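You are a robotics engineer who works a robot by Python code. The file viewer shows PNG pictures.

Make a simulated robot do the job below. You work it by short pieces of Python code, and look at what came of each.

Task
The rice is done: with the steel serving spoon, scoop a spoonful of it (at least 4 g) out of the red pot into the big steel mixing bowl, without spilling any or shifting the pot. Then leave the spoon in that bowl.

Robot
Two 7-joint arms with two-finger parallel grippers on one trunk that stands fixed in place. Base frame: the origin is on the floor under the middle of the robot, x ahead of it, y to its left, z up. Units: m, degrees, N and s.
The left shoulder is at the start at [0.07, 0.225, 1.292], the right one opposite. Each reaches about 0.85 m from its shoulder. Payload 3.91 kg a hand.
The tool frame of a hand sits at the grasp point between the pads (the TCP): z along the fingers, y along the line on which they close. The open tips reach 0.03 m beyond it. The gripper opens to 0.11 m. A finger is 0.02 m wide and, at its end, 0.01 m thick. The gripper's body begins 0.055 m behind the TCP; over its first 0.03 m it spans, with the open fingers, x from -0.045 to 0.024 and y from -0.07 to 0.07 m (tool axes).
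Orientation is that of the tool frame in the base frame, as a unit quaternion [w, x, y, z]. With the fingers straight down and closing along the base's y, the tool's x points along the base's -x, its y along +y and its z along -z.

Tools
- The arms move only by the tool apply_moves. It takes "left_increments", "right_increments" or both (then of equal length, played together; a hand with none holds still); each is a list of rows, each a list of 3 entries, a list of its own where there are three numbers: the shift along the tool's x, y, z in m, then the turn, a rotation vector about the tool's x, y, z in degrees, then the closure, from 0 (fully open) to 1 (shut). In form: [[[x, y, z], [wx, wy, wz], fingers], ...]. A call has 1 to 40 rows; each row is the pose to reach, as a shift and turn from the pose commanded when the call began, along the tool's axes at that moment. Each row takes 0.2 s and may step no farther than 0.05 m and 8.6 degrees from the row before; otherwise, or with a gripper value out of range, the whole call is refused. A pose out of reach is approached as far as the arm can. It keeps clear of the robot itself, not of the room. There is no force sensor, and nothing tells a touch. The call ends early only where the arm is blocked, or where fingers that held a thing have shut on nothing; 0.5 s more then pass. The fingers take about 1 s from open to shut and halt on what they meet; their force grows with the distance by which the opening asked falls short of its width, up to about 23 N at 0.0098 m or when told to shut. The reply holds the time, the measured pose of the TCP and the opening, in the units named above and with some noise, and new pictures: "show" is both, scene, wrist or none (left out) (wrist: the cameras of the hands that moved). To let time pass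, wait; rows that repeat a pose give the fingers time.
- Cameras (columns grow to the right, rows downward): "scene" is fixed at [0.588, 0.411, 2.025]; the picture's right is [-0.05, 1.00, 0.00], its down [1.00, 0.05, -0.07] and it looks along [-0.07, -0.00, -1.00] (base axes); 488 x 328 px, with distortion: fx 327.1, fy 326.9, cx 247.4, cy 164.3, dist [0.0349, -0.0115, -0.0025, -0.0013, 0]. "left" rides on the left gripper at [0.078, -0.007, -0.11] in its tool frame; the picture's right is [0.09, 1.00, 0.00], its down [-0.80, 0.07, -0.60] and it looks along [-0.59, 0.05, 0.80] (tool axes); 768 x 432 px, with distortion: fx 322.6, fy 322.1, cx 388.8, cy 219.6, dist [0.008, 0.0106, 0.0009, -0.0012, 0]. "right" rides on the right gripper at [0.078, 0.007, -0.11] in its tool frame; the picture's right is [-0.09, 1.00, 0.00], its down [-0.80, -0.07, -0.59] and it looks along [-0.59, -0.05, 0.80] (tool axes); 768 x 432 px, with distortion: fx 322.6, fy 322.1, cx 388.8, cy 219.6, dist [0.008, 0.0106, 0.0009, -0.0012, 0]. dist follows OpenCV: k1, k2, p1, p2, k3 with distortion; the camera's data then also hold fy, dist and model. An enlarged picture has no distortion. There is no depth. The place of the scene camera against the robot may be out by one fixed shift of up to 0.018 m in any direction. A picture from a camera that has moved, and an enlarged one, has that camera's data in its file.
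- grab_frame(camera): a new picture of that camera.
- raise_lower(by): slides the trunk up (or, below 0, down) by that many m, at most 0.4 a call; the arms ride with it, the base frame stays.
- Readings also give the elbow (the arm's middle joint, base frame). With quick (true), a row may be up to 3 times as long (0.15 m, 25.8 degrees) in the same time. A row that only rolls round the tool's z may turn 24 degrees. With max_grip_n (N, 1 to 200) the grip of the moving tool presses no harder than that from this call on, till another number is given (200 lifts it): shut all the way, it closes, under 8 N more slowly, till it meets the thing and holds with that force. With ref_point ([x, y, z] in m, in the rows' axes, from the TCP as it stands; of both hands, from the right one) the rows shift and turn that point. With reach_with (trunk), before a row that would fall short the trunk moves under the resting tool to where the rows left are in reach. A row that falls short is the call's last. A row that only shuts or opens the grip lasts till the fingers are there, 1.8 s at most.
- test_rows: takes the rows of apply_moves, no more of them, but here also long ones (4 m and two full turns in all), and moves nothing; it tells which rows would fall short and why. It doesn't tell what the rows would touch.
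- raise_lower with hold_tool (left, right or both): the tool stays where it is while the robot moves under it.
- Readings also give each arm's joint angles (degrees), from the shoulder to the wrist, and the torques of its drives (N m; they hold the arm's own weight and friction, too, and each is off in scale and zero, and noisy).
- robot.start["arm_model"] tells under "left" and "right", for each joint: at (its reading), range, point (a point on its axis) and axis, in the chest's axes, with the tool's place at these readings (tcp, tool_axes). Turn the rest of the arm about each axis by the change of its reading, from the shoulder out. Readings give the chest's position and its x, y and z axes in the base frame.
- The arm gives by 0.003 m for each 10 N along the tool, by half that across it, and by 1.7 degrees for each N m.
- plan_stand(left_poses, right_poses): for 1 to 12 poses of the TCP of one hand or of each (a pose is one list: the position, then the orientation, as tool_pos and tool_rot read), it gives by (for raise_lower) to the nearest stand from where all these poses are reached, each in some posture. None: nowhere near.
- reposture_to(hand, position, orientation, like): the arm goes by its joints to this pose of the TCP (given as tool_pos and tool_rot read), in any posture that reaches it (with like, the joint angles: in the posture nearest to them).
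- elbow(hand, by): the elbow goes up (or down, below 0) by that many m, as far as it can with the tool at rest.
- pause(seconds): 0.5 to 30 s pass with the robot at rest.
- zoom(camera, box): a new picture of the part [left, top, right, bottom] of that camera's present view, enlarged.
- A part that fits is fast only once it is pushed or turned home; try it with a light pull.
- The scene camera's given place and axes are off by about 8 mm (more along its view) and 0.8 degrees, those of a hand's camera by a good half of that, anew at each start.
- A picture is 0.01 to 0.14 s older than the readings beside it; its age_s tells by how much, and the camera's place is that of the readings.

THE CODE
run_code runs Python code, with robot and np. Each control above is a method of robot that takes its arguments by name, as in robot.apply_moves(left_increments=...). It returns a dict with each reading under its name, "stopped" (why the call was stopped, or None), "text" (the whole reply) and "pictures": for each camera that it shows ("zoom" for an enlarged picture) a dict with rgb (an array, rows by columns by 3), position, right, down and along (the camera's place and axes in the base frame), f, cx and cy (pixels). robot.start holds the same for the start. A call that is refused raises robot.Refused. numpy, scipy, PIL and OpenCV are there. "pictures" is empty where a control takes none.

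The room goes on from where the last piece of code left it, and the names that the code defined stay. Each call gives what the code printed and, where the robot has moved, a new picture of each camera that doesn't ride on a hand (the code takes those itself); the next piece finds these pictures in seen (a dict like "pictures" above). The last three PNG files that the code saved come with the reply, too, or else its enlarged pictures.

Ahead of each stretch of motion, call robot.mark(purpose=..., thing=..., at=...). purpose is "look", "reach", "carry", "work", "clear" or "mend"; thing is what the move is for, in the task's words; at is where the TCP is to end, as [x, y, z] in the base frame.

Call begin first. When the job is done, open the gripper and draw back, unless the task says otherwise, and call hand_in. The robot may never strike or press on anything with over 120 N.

Request:
begin()

```text
The code runs in /workdir/runs/start0.
clock: 0.0
left_tool_pos: [0.3258, 0.4542, 1.2915]
left_tool_rot: [0.0, 0.0, 1.0, -0.001]
left_opening: 0.1099
left_joint angles: [15.2, 143.9, -7.3, 108.1, -83.8, 53.0, 99.9]
left_joint torques: [5.37, 9.45, 5.12, -5.94, 0.04, 0.0, 0.08]
left_elbow: [0.029, 0.4037, 1.5291]
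right_tool_pos: [0.3688, 0.069, 1.3483]
right_tool_rot: [0.0, 0.0, 1.0, 0.0]
right_opening: 0.1102
right_joint angles: [155.5, -3.6, -108.1, 81.0, -83.7, 67.6, 167.1]
right_joint torques: [10.24, 8.4, 3.2, -6.71, 0.0, 0.17, 0.02]
right_elbow: [0.1977, -0.1884, 1.5594]
trunk travel left (down, up): [-0.787, 0.153]
chest position: [0.0033, 0.0032, 1.2927]
chest axes: [[1.0, 0.0, -0.0026], [0.0, 1.0, -0.0021], [0.0026, 0.0021, 1.0]]
at 0 s; pictures: scene
```

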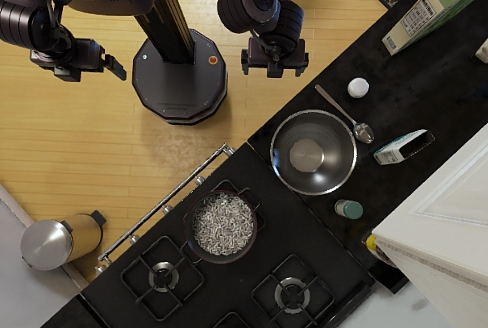

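```python
from PIL import Image
import cv2
print(robot.start.keys())
print(robot.start['arm_model'])
def save(p,name):
    Image.fromarray(np.asarray(p['rgb']).astype(np.uint8)).save(name)
z=robot.zoom(camera='scene',box=[260,70,400,200]); print(z['text']); z1=z['pictures']['zoom']; print({k:v for k,v in z1.items() if k!='rgb'}, z1['rgb'].shape); save(z1,'z1.png')
z=robot.zoom(camera='scene',box=[165,170,285,280]); z2=z['pictures']['zoom']; save(z2,'z2.png')
g=robot.grab_frame(camera='left'); l0=g['pictures']['left']; save(l0,'l0.png'); print({k:v for k,v in l0.items() if k!='rgb'})
```

```text
dict_keys(['stopped', 'text', 'clock', 'left_tool_pos', 'left_tool_rot', 'left_opening', 'left_joint angles', 'left_joint torques', 'left_elbow', 'right_tool_pos', 'right_tool_rot', 'right_opening', 'right_joint angles', 'right_joint torques', 'right_elbow', 'trunk travel left (down, up)', 'chest position', 'chest axes', 'pictures', 'arm_model'])
{'left': {'at': [15.24, 143.87, -7.31, 108.1, -83.83, 52.98, 99.85], 'range': [[-66.0, 170.0], [-23.0, 147.0], [-147.0, 147.0], [2.0, 144.0], [-84.0, 84.0], [-115.0, 115.0], [-172.0, 172.0]], 'point': [[0.0667, 0.1523, 0.0007], [0.0667, 0.2223, 0.0008], [0.0474, 0.2752, 0.071], [0.0219, 0.4007, 0.2387], [0.3073, 0.3882, 0.2373], [0.3178, 0.4473, 0.1924], [0.318, 0.4475, 0.1374]], 'axis': [[0.0, -1.0, -0.0021], [0.9642, -0.0006, 0.2653], [0.2143, -0.5879, -0.78], [0.0325, 0.8024, -0.5959], [-0.0997, -0.5906, -0.8008], [-0.9852, 0.1711, -0.0036], [-0.0042, -0.0032, 1.0]], 'slides': [False, False, False, False, False, False, False], 'tcp': [0.3186, 0.4479, 0.0024], 'tool_axes': [[-1.0, 0.0, -0.0042], [0.0, 1.0, 0.0032], [0.0042, 0.0032, -1.0]]}, 'right': {'at': [155.46, -3.59, -108.13, 80.98, -83.74, 67.64, 167.14], 'range': [[-66.0, 170.0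], [-23.0, 147.0], [-147.0, 147.0], [2.0, 144.0], [-84.0, 84.0], [-115.0, 115.0], [-172.0, 172.0]], 'point': [[0.0667, -0.1577, 0.0], [0.0667, -0.2277, -0.0001], [0.1038, -0.2223, 0.0817], [0.1955, -0.1905, 0.269], [0.2941, 0.0775, 0.2773], [0.3618, 0.0622, 0.249], [0.3621, 0.0624, 0.194]], 'axis': [[0.0, -1.0, -0.0021], [0.9108, 0.0009, -0.4129], [0.4121, 0.0607, 0.9091], [-0.8736, 0.3097, 0.3753], [0.3665, -0.0887, 0.9262], [0.2229, 0.9748, 0.0052], [0.0047, 0.0042, -1.0]], 'slides': [False, False, False, False, False, False, False], 'tcp': [0.3627, 0.063, 0.059], 'tool_axes': [[-1.0, 0.0004, -0.0047], [0.0004, 1.0, 0.0042], [0.0047, 0.0042, -1.0]]}}
2.53 times; it has an f, cx and cy of its own
{'position': array([0.588, 0.411, 2.025]), 'right': array([-0.0461,  0.9989,  0.    ]), 'down': array([ 0.9964,  0.046 , -0.0712]), 'along': array([-0.0711, -0.0033, -0.9975]), 'f': 826.1, 'cx': 36.2, 'cy': 237.0, 'age_s': 0.068} (327, 488, 3)
{'position': array([0.2486, 0.4459, 1.4018]), 'right': array([-8.690e-02,  9.962e-01, -8.000e-04]), 'down': array([0.8005, 0.0704, 0.5952]), 'along': array([ 0.593 ,  0.0511, -0.8036]), 'f': 322.6, 'cx': 388.8, 'cy': 219.6, 'fy': 322.1, 'dist': array([ 0.008 ,  0.0106,  0.0009, -0.0012,  0.    ]), 'model': 'radial', 'age_s': 0.026}
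at 0 s; pictures: z1.png, z2.png, l0.png
```

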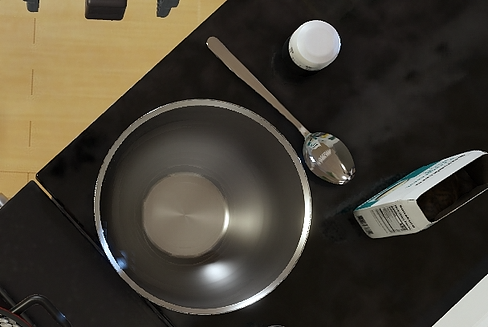

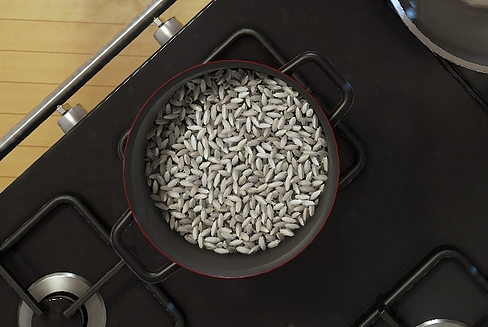

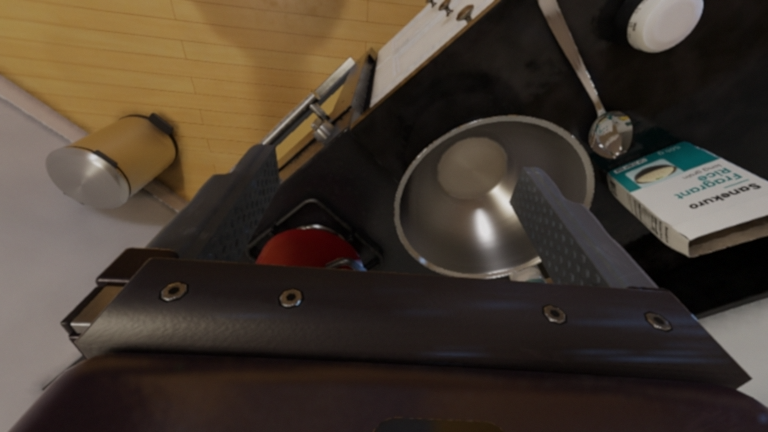

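```python
g=robot.grab_frame(camera='right'); r0=g['pictures']['right']; save(r0,'r0.png'); print({k:v for k,v in r0.items() if k!='rgb'})
z=robot.zoom(camera='scene',box=[305,75,390,150]); z3=z['pictures']['zoom']; save(z3,'z3.png');print({k:v for k,v in z3.items() if k!='rgb'})
z=robot.zoom(camera='left',box=[460,0,740,170]); z4=z['pictures']['zoom']; save(z4,'z4.png');print({k:v for k,v in z4.items() if k!='rgb'})
s0=robot.start['pictures']['scene']; print({k:v for k,v in s0.items() if k!='rgb'})
```

```text
{'position': array([0.2922, 0.0755, 1.4585]), 'right': array([ 8.890e-02,  9.961e-01, -8.000e-04]), 'down': array([ 0.8015, -0.071 ,  0.5938]), 'along': array([ 0.5913, -0.0534, -0.8046]), 'f': 322.6, 'cx': 388.8, 'cy': 219.6, 'fy': 322.1, 'dist': array([ 0.008 ,  0.0106,  0.0009, -0.0012,  0.    ]), 'model': 'radial', 'age_s': 0.042}
{'position': array([0.588, 0.411, 2.025]), 'right': array([-0.0461,  0.9989,  0.    ]), 'down': array([ 0.9964,  0.046 , -0.0712]), 'along': array([-0.0711, -0.0033, -0.9975]), 'f': 1431.3, 'cx': -192.2, 'cy': 388.9, 'age_s': 0.068}
{'position': array([0.2486, 0.4459, 1.4018]), 'right': array([-8.690e-02,  9.962e-01, -8.000e-04]), 'down': array([0.8005, 0.0704, 0.5952]), 'along': array([ 0.593 ,  0.0511, -0.8036]), 'f': 826.3, 'cx': -148.2, 'cy': 560.7, 'age_s': 0.026}
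{'position': array([0.588, 0.411, 2.025]), 'right': array([-0.0461,  0.9989,  0.    ]), 'down': array([ 0.9964,  0.046 , -0.0712]), 'along': array([-0.0711, -0.0033, -0.9975]), 'f': 327.1, 'cx': 247.4, 'cy': 164.3, 'fy': 326.9, 'dist': array([ 0.0349, -0.0115, -0.0025, -0.0013,  0.    ]), 'model': 'radial', 'age_s': 0.068}
at 0 s; pictures: r0.png, z3.png, z4.png
```

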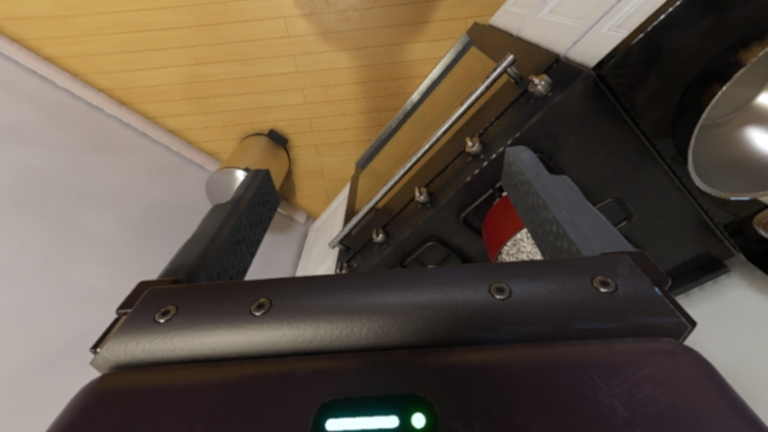

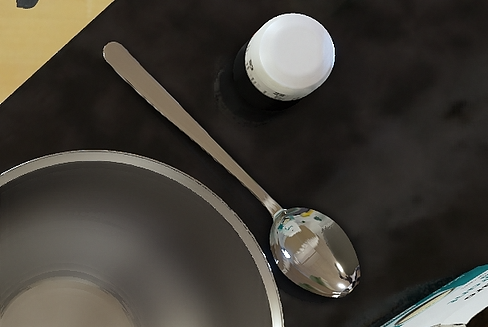

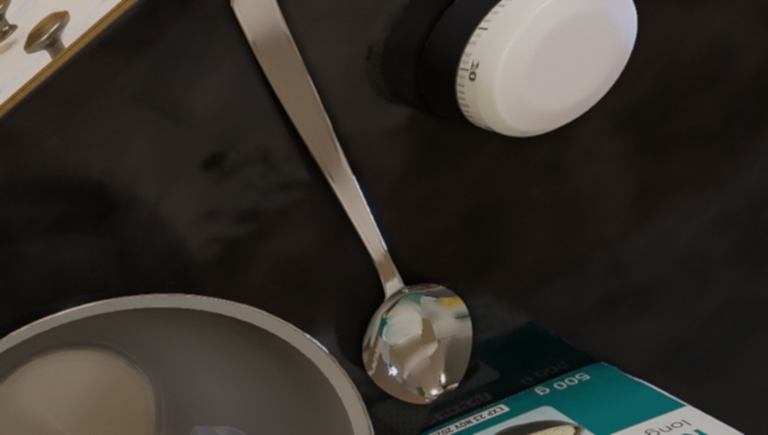

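```python
from scipy.spatial.transform import Rotation as Rot
from scipy.optimize import least_squares
def ray(p,u,v):
    K=np.array([[p['f'],0,p['cx']],[0,p.get('fy',p['f']),p['cy']],[0,0,1.]])
    d=np.array(p['dist'],float) if 'dist' in p else np.zeros(5)
    x,y=cv2.undistortPoints(np.array([[[u,v]]],float),K,d)[0,0]
    r=np.array(p['right'])*x+np.array(p['down'])*y+np.array(p['along'])
    return np.array(p['position'],float),r/np.linalg.norm(r)
def proj(p,X):
    X=np.atleast_2d(X)-np.array(p['position'])
    c=np.stack([X@np.array(p['right']),X@np.array(p['down']),X@np.array(p['along'])],1)
    K=np.array([[p['f'],0,p['cx']],[0,p.get('fy',p['f']),p['cy']],[0,0,1.]])
    d=np.array(p['dist'],float) if 'dist' in p else np.zeros(5)
    return cv2.projectPoints(c,np.zeros(3),np.zeros(3),K,d)[0][:,0]
def tri(*obs):
    A=np.zeros((3,3));b=np.zeros(3);rs=[ray(*o) for o in obs]
    for o,d in rs:
        M=np.eye(3)-np.outer(d,d);A+=M;b+=M@o
    X=np.linalg.solve(A,b)
    return X,[round(float(np.linalg.norm(np.cross(X-o,d))),4) for o,d in rs]
def atz(p,u,v,z):
    o,d=ray(p,u,v);return o+d*(z-o[2])/d[2]
np.set_printoptions(precision=4,suppress=True)
print('neck',tri((z3,277,211),(z4,395,288)))
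print('tip',tri((z3,349,293),(z4,428,403)))
print('timer',tri((z3,297,50),(z4,562,47)))
print('counter corner', tri((z1,36,178),(l0,369,109),(r0,592,68)))
print('bowl bottom', tri((z1,186,215),(l0,473,168)))
z=robot.zoom(camera='left',box=[370,100,620,290]); z5=z['pictures']['zoom']; save(z5,'z5.png')
z=robot.zoom(camera='left',box=[220,170,420,290]); z6=z['pictures']['zoom']; save(z6,'z6.png')
z=robot.zoom(camera='right',box=[440,160,650,280]); z7=z['pictures']['zoom']; save(z7,'z7.png')
```

```text
neck (array([0.3654, 0.7489, 0.9642]), [0.0044, 0.0044])
tip (array([0.4264, 0.8013, 0.9653]), [0.0068, 0.0068])
timer (array([0.2523, 0.7519, 0.9921]), [0.0052, 0.0052])
counter corner (array([0.429 , 0.4132, 0.8593]), [0.0129, 0.0155, 0.014])
bowl bottom (array([0.4734, 0.6008, 0.9437]), [0.0021, 0.0021])
at 0 s; pictures: z5.png, z6.png, z7.png
```

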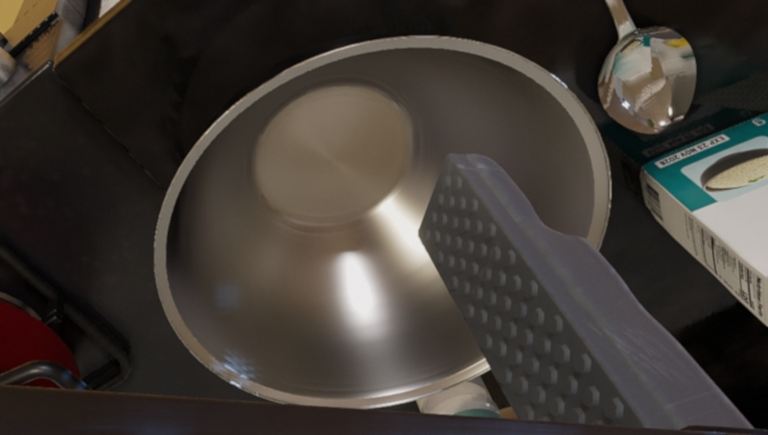

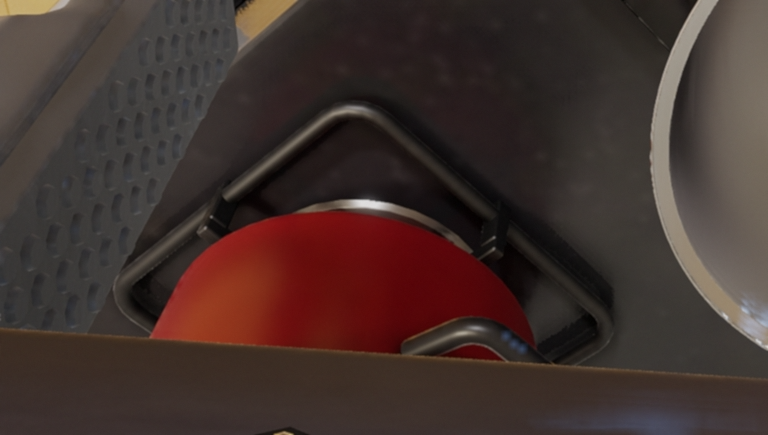

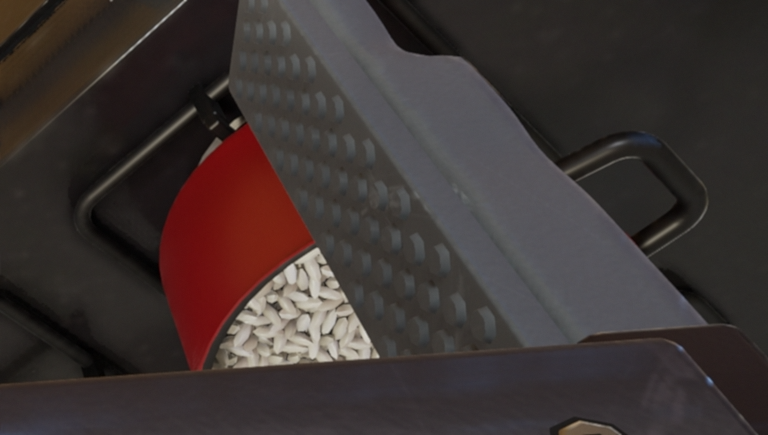

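```python
def zm(cam,box,name=None):
    p=robot.zoom(camera=cam,box=[int(b) for b in box])['pictures']['zoom']
    if name: save(p,name)
    return p
def up(p,name,s=2,pts=None,gamma=1.0):
    im=np.asarray(p['rgb']).astype(np.uint8)
    if gamma!=1: im=(255*(im/255.)**gamma).astype(np.uint8)
    im=cv2.resize(im,None,fx=s,fy=s,interpolation=cv2.INTER_CUBIC)
    if pts is not None:
        for u,v in pts:
            if abs(u)<5000 and abs(v)<5000: cv2.circle(im,(int(round((u+.5)*s-.5)),int(round((v+.5)*s-.5))),1,(0,255,0),-1)
    Image.fromarray(im).save(name)
sa=zm('scene',[308,80,362,116]); sb=zm('scene',[334,110,388,146])
up(sa,'a.png',2,gamma=0.7);up(sb,'b.png',2,gamma=0.7)
lb=zm('left',[550,90,680,165]); up(lb,'c.png',1,gamma=0.7)
for p in (sa,sb,lb): print(p['f'],p['cx'],p['cy'],p['rgb'].shape)
for zz in (0.92,0.94,0.96): print(zz,atz(z3,107,44,zz),atz(z3,277,211,zz),atz(z3,349,293,zz))
```

```text
2968.1 -547.9 762.2 (327, 488, 3)
2974.3 -784.9 491.8 (327, 488, 3)
1866.0 -914.7 749.1 (435, 768, 3)
0.92 [0.2264 0.6301 0.92  ] [0.3532 0.7669 0.92  ] [0.4151 0.8243 0.92  ]
0.94 [0.2329 0.6262 0.94  ] [0.3575 0.7605 0.94  ] [0.4183 0.8168 0.94  ]
0.96 [0.2395 0.6222 0.96  ] [0.3617 0.754  0.96  ] [0.4214 0.8094 0.96  ]
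at 0 s; pictures: a.png, b.png, c.png
```

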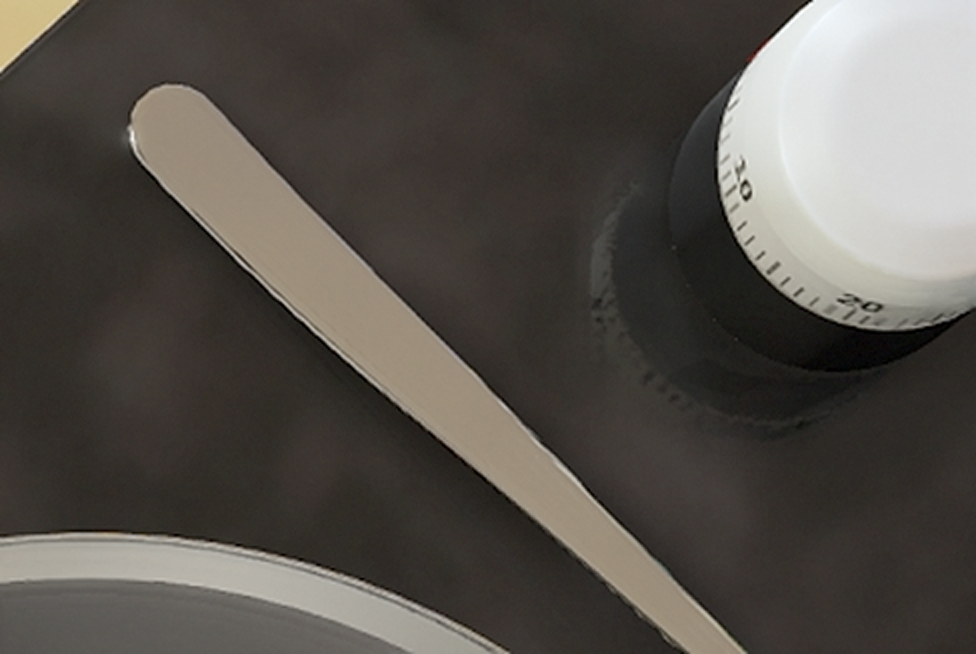

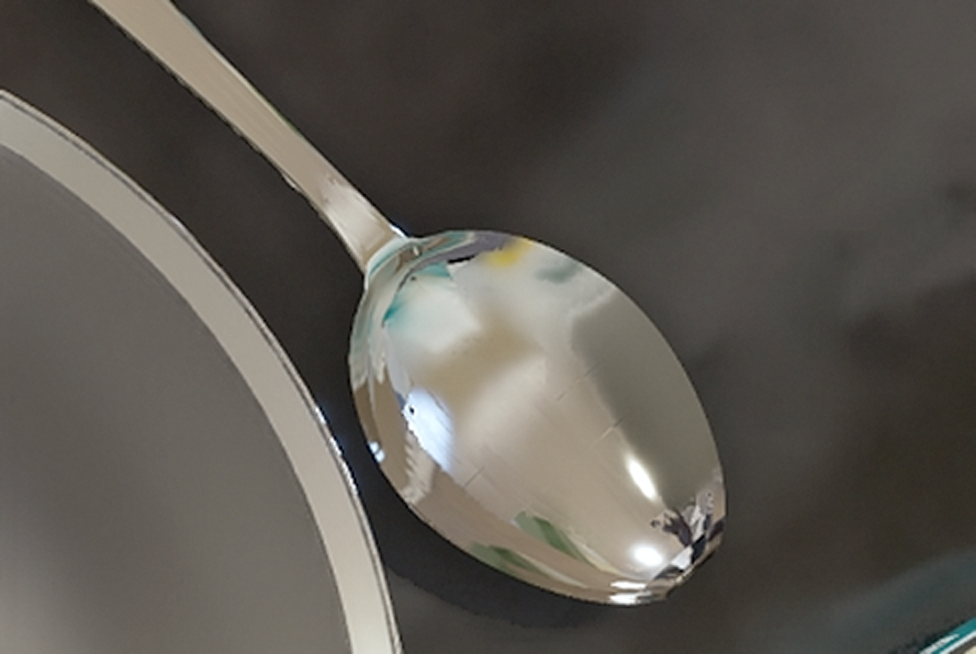

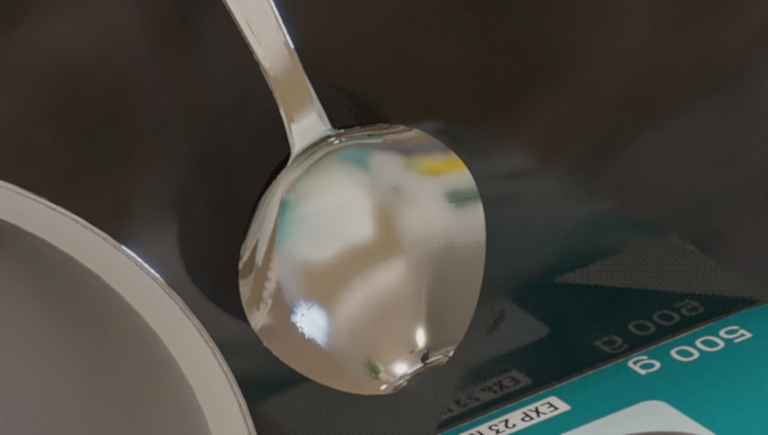

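```python
from scipy.spatial.transform import Slerp
def q2R(q): return Rot.from_quat([q[1],q[2],q[3],q[0]]).as_matrix()
def R2q(R):
    q=Rot.from_matrix(R).as_quat(); return [q[3],q[0],q[1],q[2]]
Rdown=np.diag([-1.,1,-1])
def Rz(a): return Rot.from_euler('z',a,degrees=True).as_matrix()
def Ry(a): return Rot.from_euler('y',a,degrees=True).as_matrix()
def Rx(a): return Rot.from_euler('x',a,degrees=True).as_matrix()
def Rtool(head,tilt): return Rz(head)@Ry(-tilt)@Rdown
cmd={'p':np.array(robot.start['left_tool_pos'],float),'R':q2R(robot.start['left_tool_rot']),'g':0.0}
def rows_of(poses):
    p0,R0=cmd['p'],cmd['R']
    return [[(R0.T@(p-p0)).tolist(),np.degrees(Rot.from_matrix(R0.T@R).as_rotvec()).tolist(),float(g)] for p,R,g in poses]
def steps(poses):
    pp,RR=cmd['p'],cmd['R'];m=[0,0]
    for p,R,g in poses:
        m[0]=max(m[0],np.linalg.norm(p-pp));m[1]=max(m[1],np.degrees(Rot.from_matrix(RR.T@R).magnitude()));pp,RR=p,R
    return m
log=[]
def go(poses,show='wrist',**kw):
    r=robot.apply_moves(left_increments=rows_of(poses),show=show,**kw)
    p,R,g=poses[-1]
    mp=np.array(r['left_tool_pos']);mR=q2R(r['left_tool_rot'])
    print('stopped',r['stopped'],'clock',r['clock'],'pos',mp,'err',mp-p,'rot err',np.degrees(Rot.from_matrix(R.T@mR).as_rotvec()),'open',r['left_opening'])
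    print(' q',r['left_joint angles'],'tau',r['left_joint torques'],'elbow',r['left_elbow'],'chest',r['chest position'])
    if r['stopped']: print(r['text']); cmd.update(p=mp,R=mR,g=g)
    else: cmd.update(p=np.array(p),R=R,g=g)
    log.append(r)
    return r
def test(poses):
    r=robot.test_rows(left_increments=rows_of(poses)); print(r['text']); return r
def ease(n):
    t=np.arange(1,n+1)/n
    return 0.5*t+0.5*(3*t**2-2*t**3)
def line(p1,R1,g1,n,frm=None,e=True):
    p0,R0,g0=frm if frm else (cmd['p'],cmd['R'],cmd['g'])
    sl=Slerp([0,1],Rot.from_matrix([R0,R1]))
    ts=ease(n) if e else np.arange(1,n+1)/n
    return [(p0+(np.array(p1)-p0)*t,sl(min(t,1)).as_matrix(),g0+(g1-g0)*t) for t in ts]
Rg=Rtool(45.5,25); print(Rg)
G=np.array([0.262,0.652,0.975]); PG=G-0.09*Rg[:,2]; print(PG)
path=line(PG,Rg,0.5,10,e=False)
test(path+[(G,Rg,0.5),(G+[0,0,0.15],Rg,1),(np.array([0.5,0.3,1.22]),Rtool(15,10),1),(np.array([0.57,0.31,1.2]),Rtool(15,-28),1),(np.array([0.57,0.31,1.12]),Rtool(15,5),1),(np.array([0.37,0.47,1.15]),Rtool(50,10),1),(np.array([0.37,0.47,1.08]),Rtool(50,-10),1)])
```

```text
[[-0.6352 -0.7133  0.2962]
 [-0.6464  0.7009  0.3014]
 [-0.4226  0.     -0.9063]]
[0.2353 0.6249 1.0566]
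left hand would fall short: row 14, 15 (row 14: joint 2, 5 at its end (1 is at the shoulder); short by 0.049 m and 25.0 degrees; another posture of the arm reaches the last pose; with reach_with the robot looks for a place from which the rows are in reach)
at 0 s; pictures: scene
```

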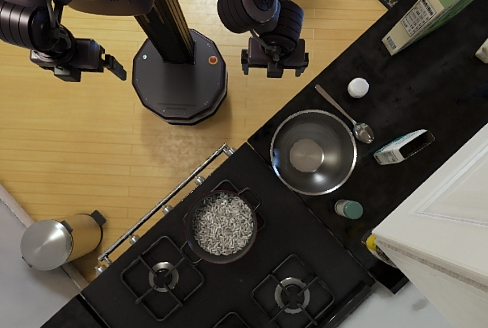

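```python
AM=robot.start['arm_model']['left']
q0=np.array(AM['at']);rng=np.array(AM['range']);JP=np.array(AM['point']);JA=np.array(AM['axis']);JA=JA/np.linalg.norm(JA,axis=1)[:,None]
CH=np.array(robot.start['chest position']);CA=np.array(robot.start['chest axes']).T
def rod(a,t):
    K=np.array([[0,-a[2],a[1]],[a[2],0,-a[0]],[-a[1],a[0],0]]);return np.eye(3)+np.sin(t)*K+(1-np.cos(t))*K@K
def fk(q,dz=0,allp=False):
    R=np.eye(3);t=np.zeros(3);pts=[]
    for i in range(7):
        pts.append(R@JP[i]+t)
        Ri=rod(JA[i],np.radians(q[i]-q0[i]));ti=JP[i]-Ri@JP[i]
        t=R@ti+t;R=R@Ri
    c=CH+[0,0,dz]
    p=CA@(R@np.array(AM['tcp'])+t)+c;Rt=CA@R@np.array(AM['tool_axes']).T
    if allp: return p,Rt,np.array(pts)@CA.T+c
    return p,Rt
print(fk(q0))
def ik(p,R,dz=0,qi=None,w=0.002):
    qi=q0 if qi is None else qi
    mid=rng.mean(1);half=(rng[:,1]-rng[:,0])/2
    def f(q):
        a,b=fk(q,dz)
        return np.r_[a-p,0.2*Rot.from_matrix(R.T@b).as_rotvec(),w*((q-mid)/half)**4]
    s=least_squares(f,np.clip(qi,rng[:,0]+.5,rng[:,1]-.5),bounds=(rng[:,0],rng[:,1]),x_scale=50,max_nfev=80)
    return s.x,np.linalg.norm(s.fun[:6])
for dz in (0,0.14):
  for head in (-45,-20,10,45):
    for tilt in (-30,-15,0):
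        h=np.array([np.cos(np.radians(head)),np.sin(np.radians(head)),0])
        p=np.array([0.71,0.345,1.18])-0.15*h
        q,e=ik(p,Rtool(head,tilt),dz)
        print(dz,head,tilt,np.round(q),round(e,4))
```

```text
(array([0.3219, 0.4511, 1.2933]), array([[-1.    ,  0.    ,  0.0016],
       [-0.    ,  1.    ,  0.0011],
       [-0.0016,  0.0011, -1.    ]]))
0 -45 -30 [-53. 147.  35.  61. -84.  24.  56.] 0.0794
0 -45 -15 [-55. 147.  37.  54. -84.  32.  53.] 0.0444
0 -45 0 [-58. 147.  38.  45. -84.  41.  48.] 0.0129
0 -20 -30 [-49. 147.  32.  69. -84.  40.  87.] 0.0852
0 -20 -15 [-50. 147.  34.  65. -84.  41.  86.] 0.0399
0 -20 0 [-47. 147.  31.  66. -77.  45.  89.] 0.0002
0 10 -30 [-51. 147.  38.  70. -84.  54. 123.] 0.0768
0 10 -15 [-51. 147.  42.  70. -84.  46. 124.] 0.0364
0 10 0 [-48. 147.  42.  74. -80.  39. 130.] 0.0002
0 45 -30 [-62. 147.  58.  60. -84.  54. 163.] 0.0586
0 45 -15 [-61. 147.  62.  65. -84.  40. 166.] 0.0407
0 45 0 [-60. 147.  65.  72. -84.  25. 171.] 0.0263
0.14 -45 -30 [-66. 147.  35.  61. -77.  22.  63.] 0.0678
0.14 -45 -15 [-66. 147.  32.  58. -68.  32.  65.] 0.0345
0.14 -45 0 [-66. 147.  25.  54. -56.  45.  69.] 0.0023
0.14 -20 -30 [-66. 147.  38.  64. -82.  33.  89.] 0.0642
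0.14 -20 -15 [-66. 147.  37.  62. -75.  35.  91.] 0.0226
0.14 -20 0 [-59. 142.  30.  73. -58.  34. 102.] 0.0001
0.14 10 -30 [-66. 147.  41.  67. -76.  47. 126.] 0.06
0.14 10 -15 [-66. 147.  43.  69. -73.  39. 130.] 0.0211
0.14 10 0 [-60. 144.  39.  80. -62.  29. 140.] 0.0001
0.14 45 -30 [-66. 147.  42.  68. -57.  56. 172.] 0.0581
0.14 45 -15 [-66. 147.  47.  71. -62.  41. 172.] 0.0413
0.14 45 0 [-66. 147.  51.  76. -65.  26. 172.] 0.035
at 0 s; pictures: none, as the robot has not moved
```

```python
rs=np.random.RandomState(0)
seeds=[q0,np.array([80,10,0,30,0,-90,0.]),np.array([60,20,-60,40,-50,-60,0.]),np.array([110,20,-140,40,-30,70,100.]),np.array([110,20,140,40,30,70,-100.]),np.array([-60,147,60,30,-40,60,130.])]
for dz in (0,0.14):
  for head in (-20,10,45):
    for tilt in (-20,-10):
        h=np.array([np.cos(np.radians(head)),np.sin(np.radians(head)),0])
        p=np.array([0.71,0.345,1.18])-0.17*h
        out=[ik(p,Rtool(head,tilt),dz,s) for s in seeds]
        print(dz,head,tilt,[(np.round(q).astype(int).tolist(),round(e,3)) for q,e in out if e<0.02])
sp=zm('scene',[170,190,282,266]); up(sp,'a.png',2,gamma=0.7); print(sp['f'])
rp=zm('right',[470,185,650,270]); up(rp,'b.png',1,gamma=0.7)
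rb=zm('right',[570,30,768,210]); up(rb,'c.png',1,gamma=0.7)
```

```text
0 -20 -20 [([125, 8, 147, 54, 69, 82, -161], np.float64(0.0))]
0 -20 -10 [([-48, 147, 31, 66, -84, 43, 85], np.float64(0.017)), ([131, 33, -147, 66, -84, 41, 85], np.float64(0.018)), ([126, 1, 132, 63, 74, 61, -165], np.float64(0.0)), ([-48, 147, 31, 66, -84, 43, 85], np.float64(0.017))]
0 10 -20 [([127, 2, 147, 61, 84, 71, -116], np.float64(0.012))]
0 10 -10 [([-48, 147, 41, 74, -84, 45, 126], np.float64(0.015)), ([132, 25, -147, 68, -84, 53, 122], np.float64(0.0)), ([133, -6, 142, 73, 71, 61, -132], np.float64(0.0)), ([-48, 147, 41, 74, -84, 45, 126], np.float64(0.015))]
0 45 -20 [([121, 12, -147, 49, -84, 73, 155], np.float64(0.009))]
0 45 -10 [([125, 15, -142, 58, -78, 59, 166], np.float64(0.0)), ([125, -6, 147, 56, 84, 56, -74], np.float64(0.0))]
0.14 -20 -20 [([108, 25, -147, 50, -84, 43, 82], np.float64(0.007)), ([106, 2, 131, 51, 74, 57, -160], np.float64(0.0))]
0.14 -20 -10 [([-64, 147, 32, 64, -72, 38, 93], np.float64(0.0)), ([113, 35, -140, 62, -78, 33, 89], np.float64(0.0)), ([106, -5, 121, 64, 73, 37, -167], np.float64(0.0)), ([-64, 147, 32, 64, -72, 38, 93], np.float64(0.0))]
0.14 10 -20 [([111, 22, -147, 57, -79, 55, 121], np.float64(0.0)), ([112, -1, 144, 60, 72, 58, -128], np.float64(0.0))]
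0.14 10 -10 [([-64, 147, 42, 73, -72, 37, 133], np.float64(0.0)), ([114, 34, -135, 72, -75, 35, 131], np.float64(0.0)), ([114, -12, 133, 74, 67, 40, -137], np.float64(0.0)), ([-64, 147, 42, 73, -72, 37, 133], np.float64(0.0))]
0.14 45 -20 [([104, 17, -134, 48, -76, 56, 161], np.float64(0.0)), ([105, -1, 147, 44, 84, 48, -75], np.float64(0.002))]
0.14 45 -10 [([106, 24, -123, 60, -76, 35, 169], np.float64(0.0)), ([112, -13, 140, 62, 71, 40, -88], np.float64(0.0))]
1410.1
at 0 s; pictures: a.png, b.png, c.png
```

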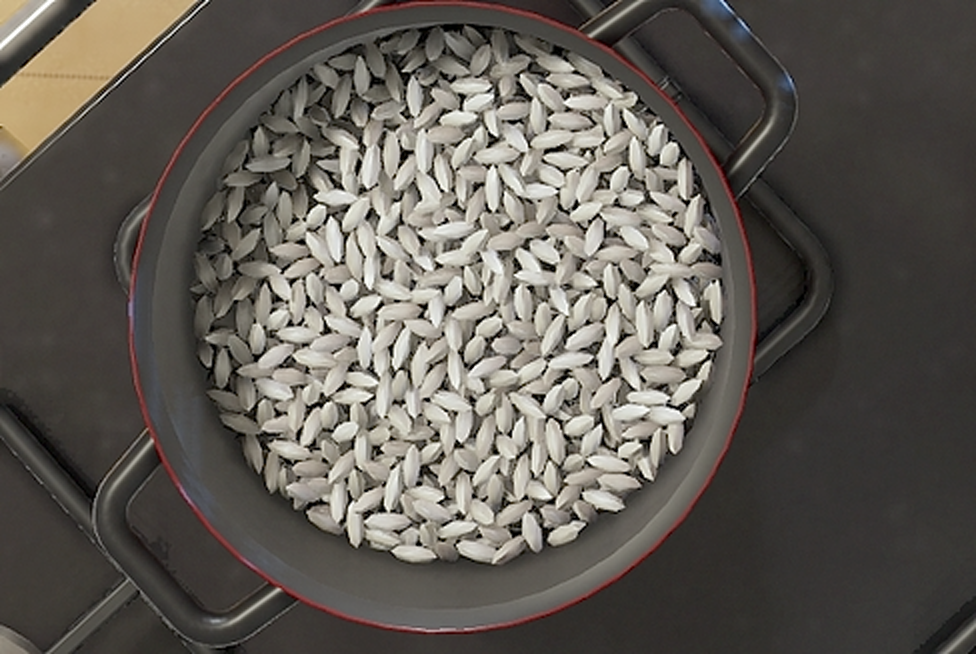

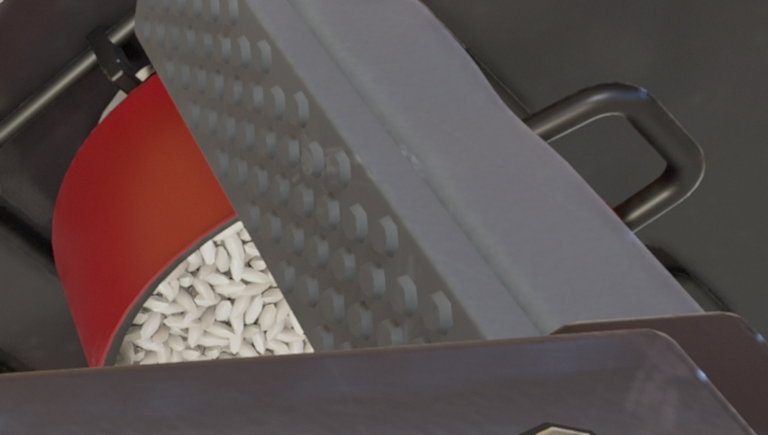

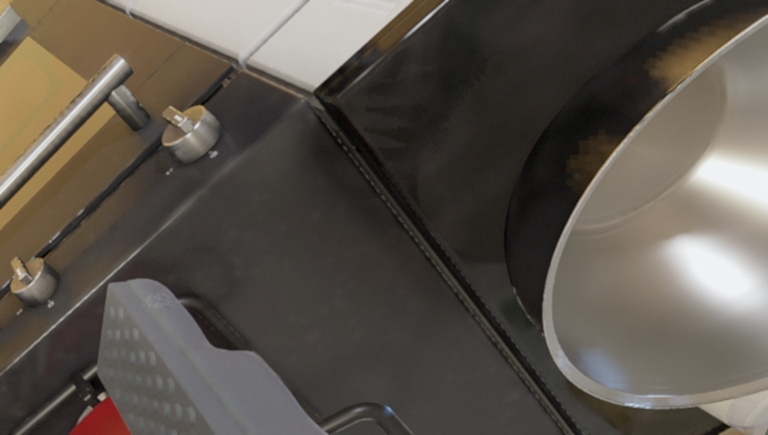

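```python
def circ(P):
    P=np.array(P)[:,:2];A=np.c_[2*P,np.ones(len(P))];s=np.linalg.lstsq(A,(P**2).sum(1),rcond=None)[0]
    r=np.sqrt(s[2]+s[0]**2+s[1]**2);return s[:2],r,np.std(np.linalg.norm(P-s[:2],axis=1))
im=np.asarray(sp['rgb']).astype(int);m=(im[...,0]>im[...,1]+30)&(im[...,0]>2*im[...,1]);vv,uu=np.nonzero(m)
rim_s=list(zip(uu[::8],vv[::8]))
rim_r=[(104,362),(112,335),(128,305),(152,275),(185,246),(232,217)]
for zz in (1.02,1.04,1.06,1.08,1.10):
    c,r,e=circ([atz(sp,u,v,zz) for u,v in rim_s])
    print(zz,c,r,e,np.array([np.linalg.norm(atz(rp,u,v,zz)[:2]-c)-r for u,v in rim_r]))
rice_s=[(u/2,v/2) for u,v in [(193,290),(198,350),(240,450),(320,528),(400,558),(500,563),(585,535),(655,478),(705,400),(722,340),(720,250),(665,125),(600,68),(450,25),(330,60),(240,145),(203,215)]]
for zz in (0.98,1.0,1.02,1.04):
    print('rice',zz,circ([atz(sp,u,v,zz) for u,v in rice_s]))
print('handle corner',tri((z2,311,55),(rp,630,95),(z6,472,327)))
print('handle corner',tri((z2,349,93),(rp,685,165)))
print('trivet',tri((z2,245,31),(z6,352,110)))
print('trivet',tri((z2,121,146),(z6,123,290),(z7,83,215)))
print('trivet LR',tri((z6,123,290),(z7,83,215)))
print('corner',tri((z1,37,175),(z5,54,66),(rb,322,105)),tri((z5,54,66),(rb,322,105)))
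```

```text
1.02 [0.7094 0.3358] 0.10988772585436091 0.00046303708382829496 [-0.0062 -0.0095 -0.0133 -0.0173 -0.0216 -0.0267]
1.04 [0.707  0.3373] 0.10770090543934903 0.000453822415493401 [ 0.0031  0.0024  0.0012 -0.0007 -0.0033 -0.0071]
1.06 [0.7046 0.3388] 0.10551408502433815 0.00044460774715851016 [0.0152 0.0165 0.0171 0.0169 0.0155 0.0125]
1.08 [0.7022 0.3403] 0.10332726460932283 0.00043539307882362055 [0.0295 0.0322 0.0341 0.035  0.0345 0.0322]
1.1 [0.6998 0.3418] 0.10114044419431398 0.0004261784104887257 [0.0453 0.049  0.0519 0.0536 0.0537 0.0519]
rice 0.98 (array([0.7067, 0.3385]), np.float64(0.09780590589575519), np.float64(0.00041251157058880413))
rice 1.0 (array([0.7045, 0.3399]), np.float64(0.09593402252932741), np.float64(0.00040461661230000015))
rice 1.02 (array([0.7022, 0.3413]), np.float64(0.09406213916289756), np.float64(0.0003967216540112404))
rice 1.04 (array([0.6999, 0.3427]), np.float64(0.09219025579647416), np.float64(0.0003888266957224591))
handle corner (array([0.5943, 0.4079, 1.0385]), [0.0054, 0.0054, 0.0045])
handle corner (array([0.6323, 0.4478, 1.0247]), [0.0067, 0.0067])
trivet (array([0.5675, 0.3373, 0.9288]), [0.0007, 0.0007])
trivet (array([0.7076, 0.1975, 0.9106]), [0.0057, 0.0047, 0.0064])
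trivet LR (array([0.7186, 0.1941, 0.9005]), [0.0029, 0.0029])
corner (array([0.4345, 0.399 , 0.9088]), [0.012, 0.0061, 0.0103]) (array([0.4455, 0.3997, 0.891 ]), [0.0018, 0.0018])
at 0 s; pictures: none, as the robot has not moved
```

```python
def hv(head): return np.array([np.cos(np.radians(head)),np.sin(np.radians(head)),0])
PC=np.array([0.707,0.337,0]);BC=np.array([0.48,0.6,0]);Z=np.array([0,0,1.])
for dz in (0,0.05,0.1,0.14):
    print('dz',dz)
    q=q0
    for nm,p,R in [('grasp',np.array([0.25,0.65,0.935]),Rtool(45,40)),('lift',np.array([0.27,0.6,1.13]),Rtool(40,35)),('mid',np.array([0.4,0.45,1.15]),Rtool(20,25))]+[('entry%d/%d'%(h,t),PC-0.18*hv(h)+1.15*Z,Rtool(h,t)) for h in (-15,0,15) for t in (-5,-12)]+[('end',PC-0.12*hv(0)+1.08*Z,Rtool(0,2)),('bowl',BC-0.15*hv(45)+1.12*Z,Rtool(45,-15))]:
        q,e=ik(p,R,dz,q);print('  ',nm,np.round(q),round(e,4))
```

```text
dz 0
   grasp [ 31. 118. -96. 111.   6. -20. 125.] 0.0
   lift [ 79. 136. -74. 126. -62.  -8. 122.] 0.0
   mid [ 27. 120. -23. 126. -61.   6. 141.] 0.0
   entry-15/-5 [-44. 146.  26.  77. -73.  45. 102.] 0.0001
   entry-15/-12 [-50. 147.  33.  70. -84.  43.  93.] 0.0094
   entry0/-5 [-43. 146.  31.  82. -73.  43. 123.] 0.0001
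   entry0/-12 [-50. 147.  38.  74. -84.  44. 115.] 0.0081
   entry15/-5 [-48. 147.  41.  82. -76.  41. 142.] 0.0001
   entry15/-12 [-53. 147.  45.  76. -84.  43. 135.] 0.0095
   end [-58. 146.  38.  74. -65.  33. 125.] 0.0001
   bowl [-17. 131.  -9.  94. -67.  50. 146.] 0.0
dz 0.05
   grasp [ 20. 109. -93. 104.  14. -23. 128.] 0.0
   lift [ 81. 135. -86. 125. -54. -13. 118.] 0.0
   mid [ 27. 115. -31. 127. -58.  -2. 139.] 0.0
   entry-15/-5 [-49. 143.  28.  79. -68.  39. 105.] 0.0001
   entry-15/-12 [-57. 147.  35.  67. -82.  40.  95.] 0.0002
   entry0/-5 [-49. 143.  33.  84. -69.  38. 126.] 0.0001
   entry0/-12 [-57. 147.  39.  73. -81.  41. 116.] 0.0002
   entry15/-5 [-52. 145.  40.  84. -70.  37. 146.] 0.0001
   entry15/-12 [-61. 147.  49.  73. -84.  39. 135.] 0.0003
   end [-63. 145.  38.  74. -59.  30. 128.] 0.0001
   bowl [-22. 126.  -6.  94. -65.  44. 148.] 0.0
dz 0.1
   grasp [  8. 100. -86.  96.  18. -24. 129.] 0.0
   lift [ 66. 133. -91. 124. -35. -15. 118.] 0.0
   mid [ 31. 108. -41. 125. -56. -10. 135.] 0.0
   entry-15/-5 [ 118.   44. -135.   76.  -76.   26.  101.] 0.0
   entry-15/-12 [ 116.   35. -142.   68.  -78.   35.   98.] 0.0
   entry0/-5 [ 118.   43. -133.   82.  -75.   26.  123.] 0.0
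   entry0/-12 [ 117.   35. -139.   74.  -76.   37.  120.] 0.0
   entry15/-5 [ 116.   39. -129.   83.  -74.   27.  144.] 0.0
   entry15/-12 [ 116.   33. -135.   75.  -75.   38.  140.] 0.0
   end [ 100.   40. -119.   67.  -70.   15.  118.] 0.0
   bowl [ 132.   75. -147.   86.  -84.   23.  139.] 0.01
dz 0.14
   grasp [ -3.  92. -77.  89.  19. -24. 129.] 0.0
   lift [ 50. 128. -93. 122. -19. -17. 121.] 0.0
   mid [ 40. 103. -56. 123. -54. -17. 131.] 0.0
   entry-15/-5 [ 110.   45. -130.   74.  -74.   21.  101.] 0.0
   entry-15/-12 [ 110.   36. -138.   66.  -76.   31.   98.] 0.0
   entry0/-5 [ 111.   44. -129.   80.  -73.   21.  123.] 0.0
   entry0/-12 [ 111.   36. -135.   72.  -75.   32.  120.] 0.0
   entry15/-5 [ 109.   40. -126.   81.  -72.   22.  144.] 0.0
   entry15/-12 [ 109.   34. -131.   73.  -74.   33.  140.] 0.0
   end [  93.   40. -115.   63.  -68.   11.  116.] 0.0
   bowl [ 114.   78. -130.   84.  -84.   18.  138.] 0.0001
at 0 s; pictures: none, as the robot has not moved
```

```python
TH=42
Rg=Rtool(45.5,TH); G=np.array([0.252,0.648,0.945]); PG=G-0.09*Rg[:,2]
P0=cmd['p'].copy(); C1=np.array([0.19,0.545,1.13])
def appr(t):
    p=(1-t)**2*P0+2*t*(1-t)*C1+t*t*PG
    return p,Rtool(45.5*(1-(1-t)**1.5),TH*t**1.5),0.55*t
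full=[appr(t) for t in np.linspace(0.08,1,13)]
test(full+[(G,Rg,0.55)])
# full-resolution stills from the start pose, for later triangulation
L0=[zm('left',b) for b in ([330,0,586,144],[512,0,768,144],[512,120,768,264])]
robot.mark(purpose='reach',thing='steel serving spoon',at=G.tolist())
seg=[appr(0.45*t) for t in ease(6)];print(steps(seg))
r=go(seg); l1=r['pictures']['left']; save(l1,'l1.png')
```

```text
every row is in reach
[np.float64(0.03781910248636975), np.float64(6.16904644015225)]
stopped None clock 2.4 pos [0.2327 0.5257 1.1545] err [-0.0024 -0.004  -0.0004] rot err [ 0.104  -0.0457  0.059 ] open 0.0828
 q [53.2, 141.3, -52.3, 128.6, -68.2, 22.8, 121.5] tau [-0.58, 7.64, 6.64, -4.16, 0.35, -0.02, 0.02] elbow [-0.1014, 0.4259, 1.4349] chest [0.0023, 0.0022, 1.2923]
at 2 s; pictures: scene, l1.png
```

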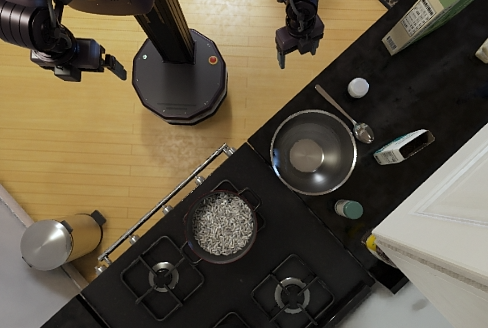

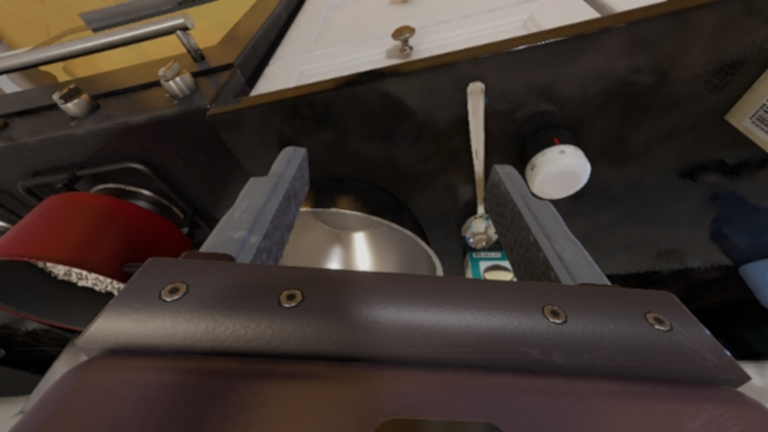

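```python
g=robot.grab_frame(camera='left'); print(g['text'], g.keys()); l1b=g['pictures']['left']; print(l1['position'],l1b['position'],l1['along'],l1b['along'])
a1=zm('left',[390,70,710,260]); up(a1,'a.png',2,gamma=0.7)
b1=zm('left',[0,150,320,330]); up(b1,'b.png',2,gamma=0.7)
c1=zm('left',[150,0,470,180]); up(c1,'c.png',2,gamma=0.7)
d1=zm('left',[270,170,530,290])
s1=zm('scene',[260,0,350,75])
print(a1['position'])
```

```text
taken dict_keys(['stopped', 'text', 'taken', 'pictures'])
[0.1475 0.4749 1.2462] [0.1475 0.4749 1.2462] [ 0.6498  0.3877 -0.6538] [ 0.6498  0.3877 -0.6538]
[0.1475 0.4749 1.2462]
at 2 s; pictures: a.png, b.png, c.png
```

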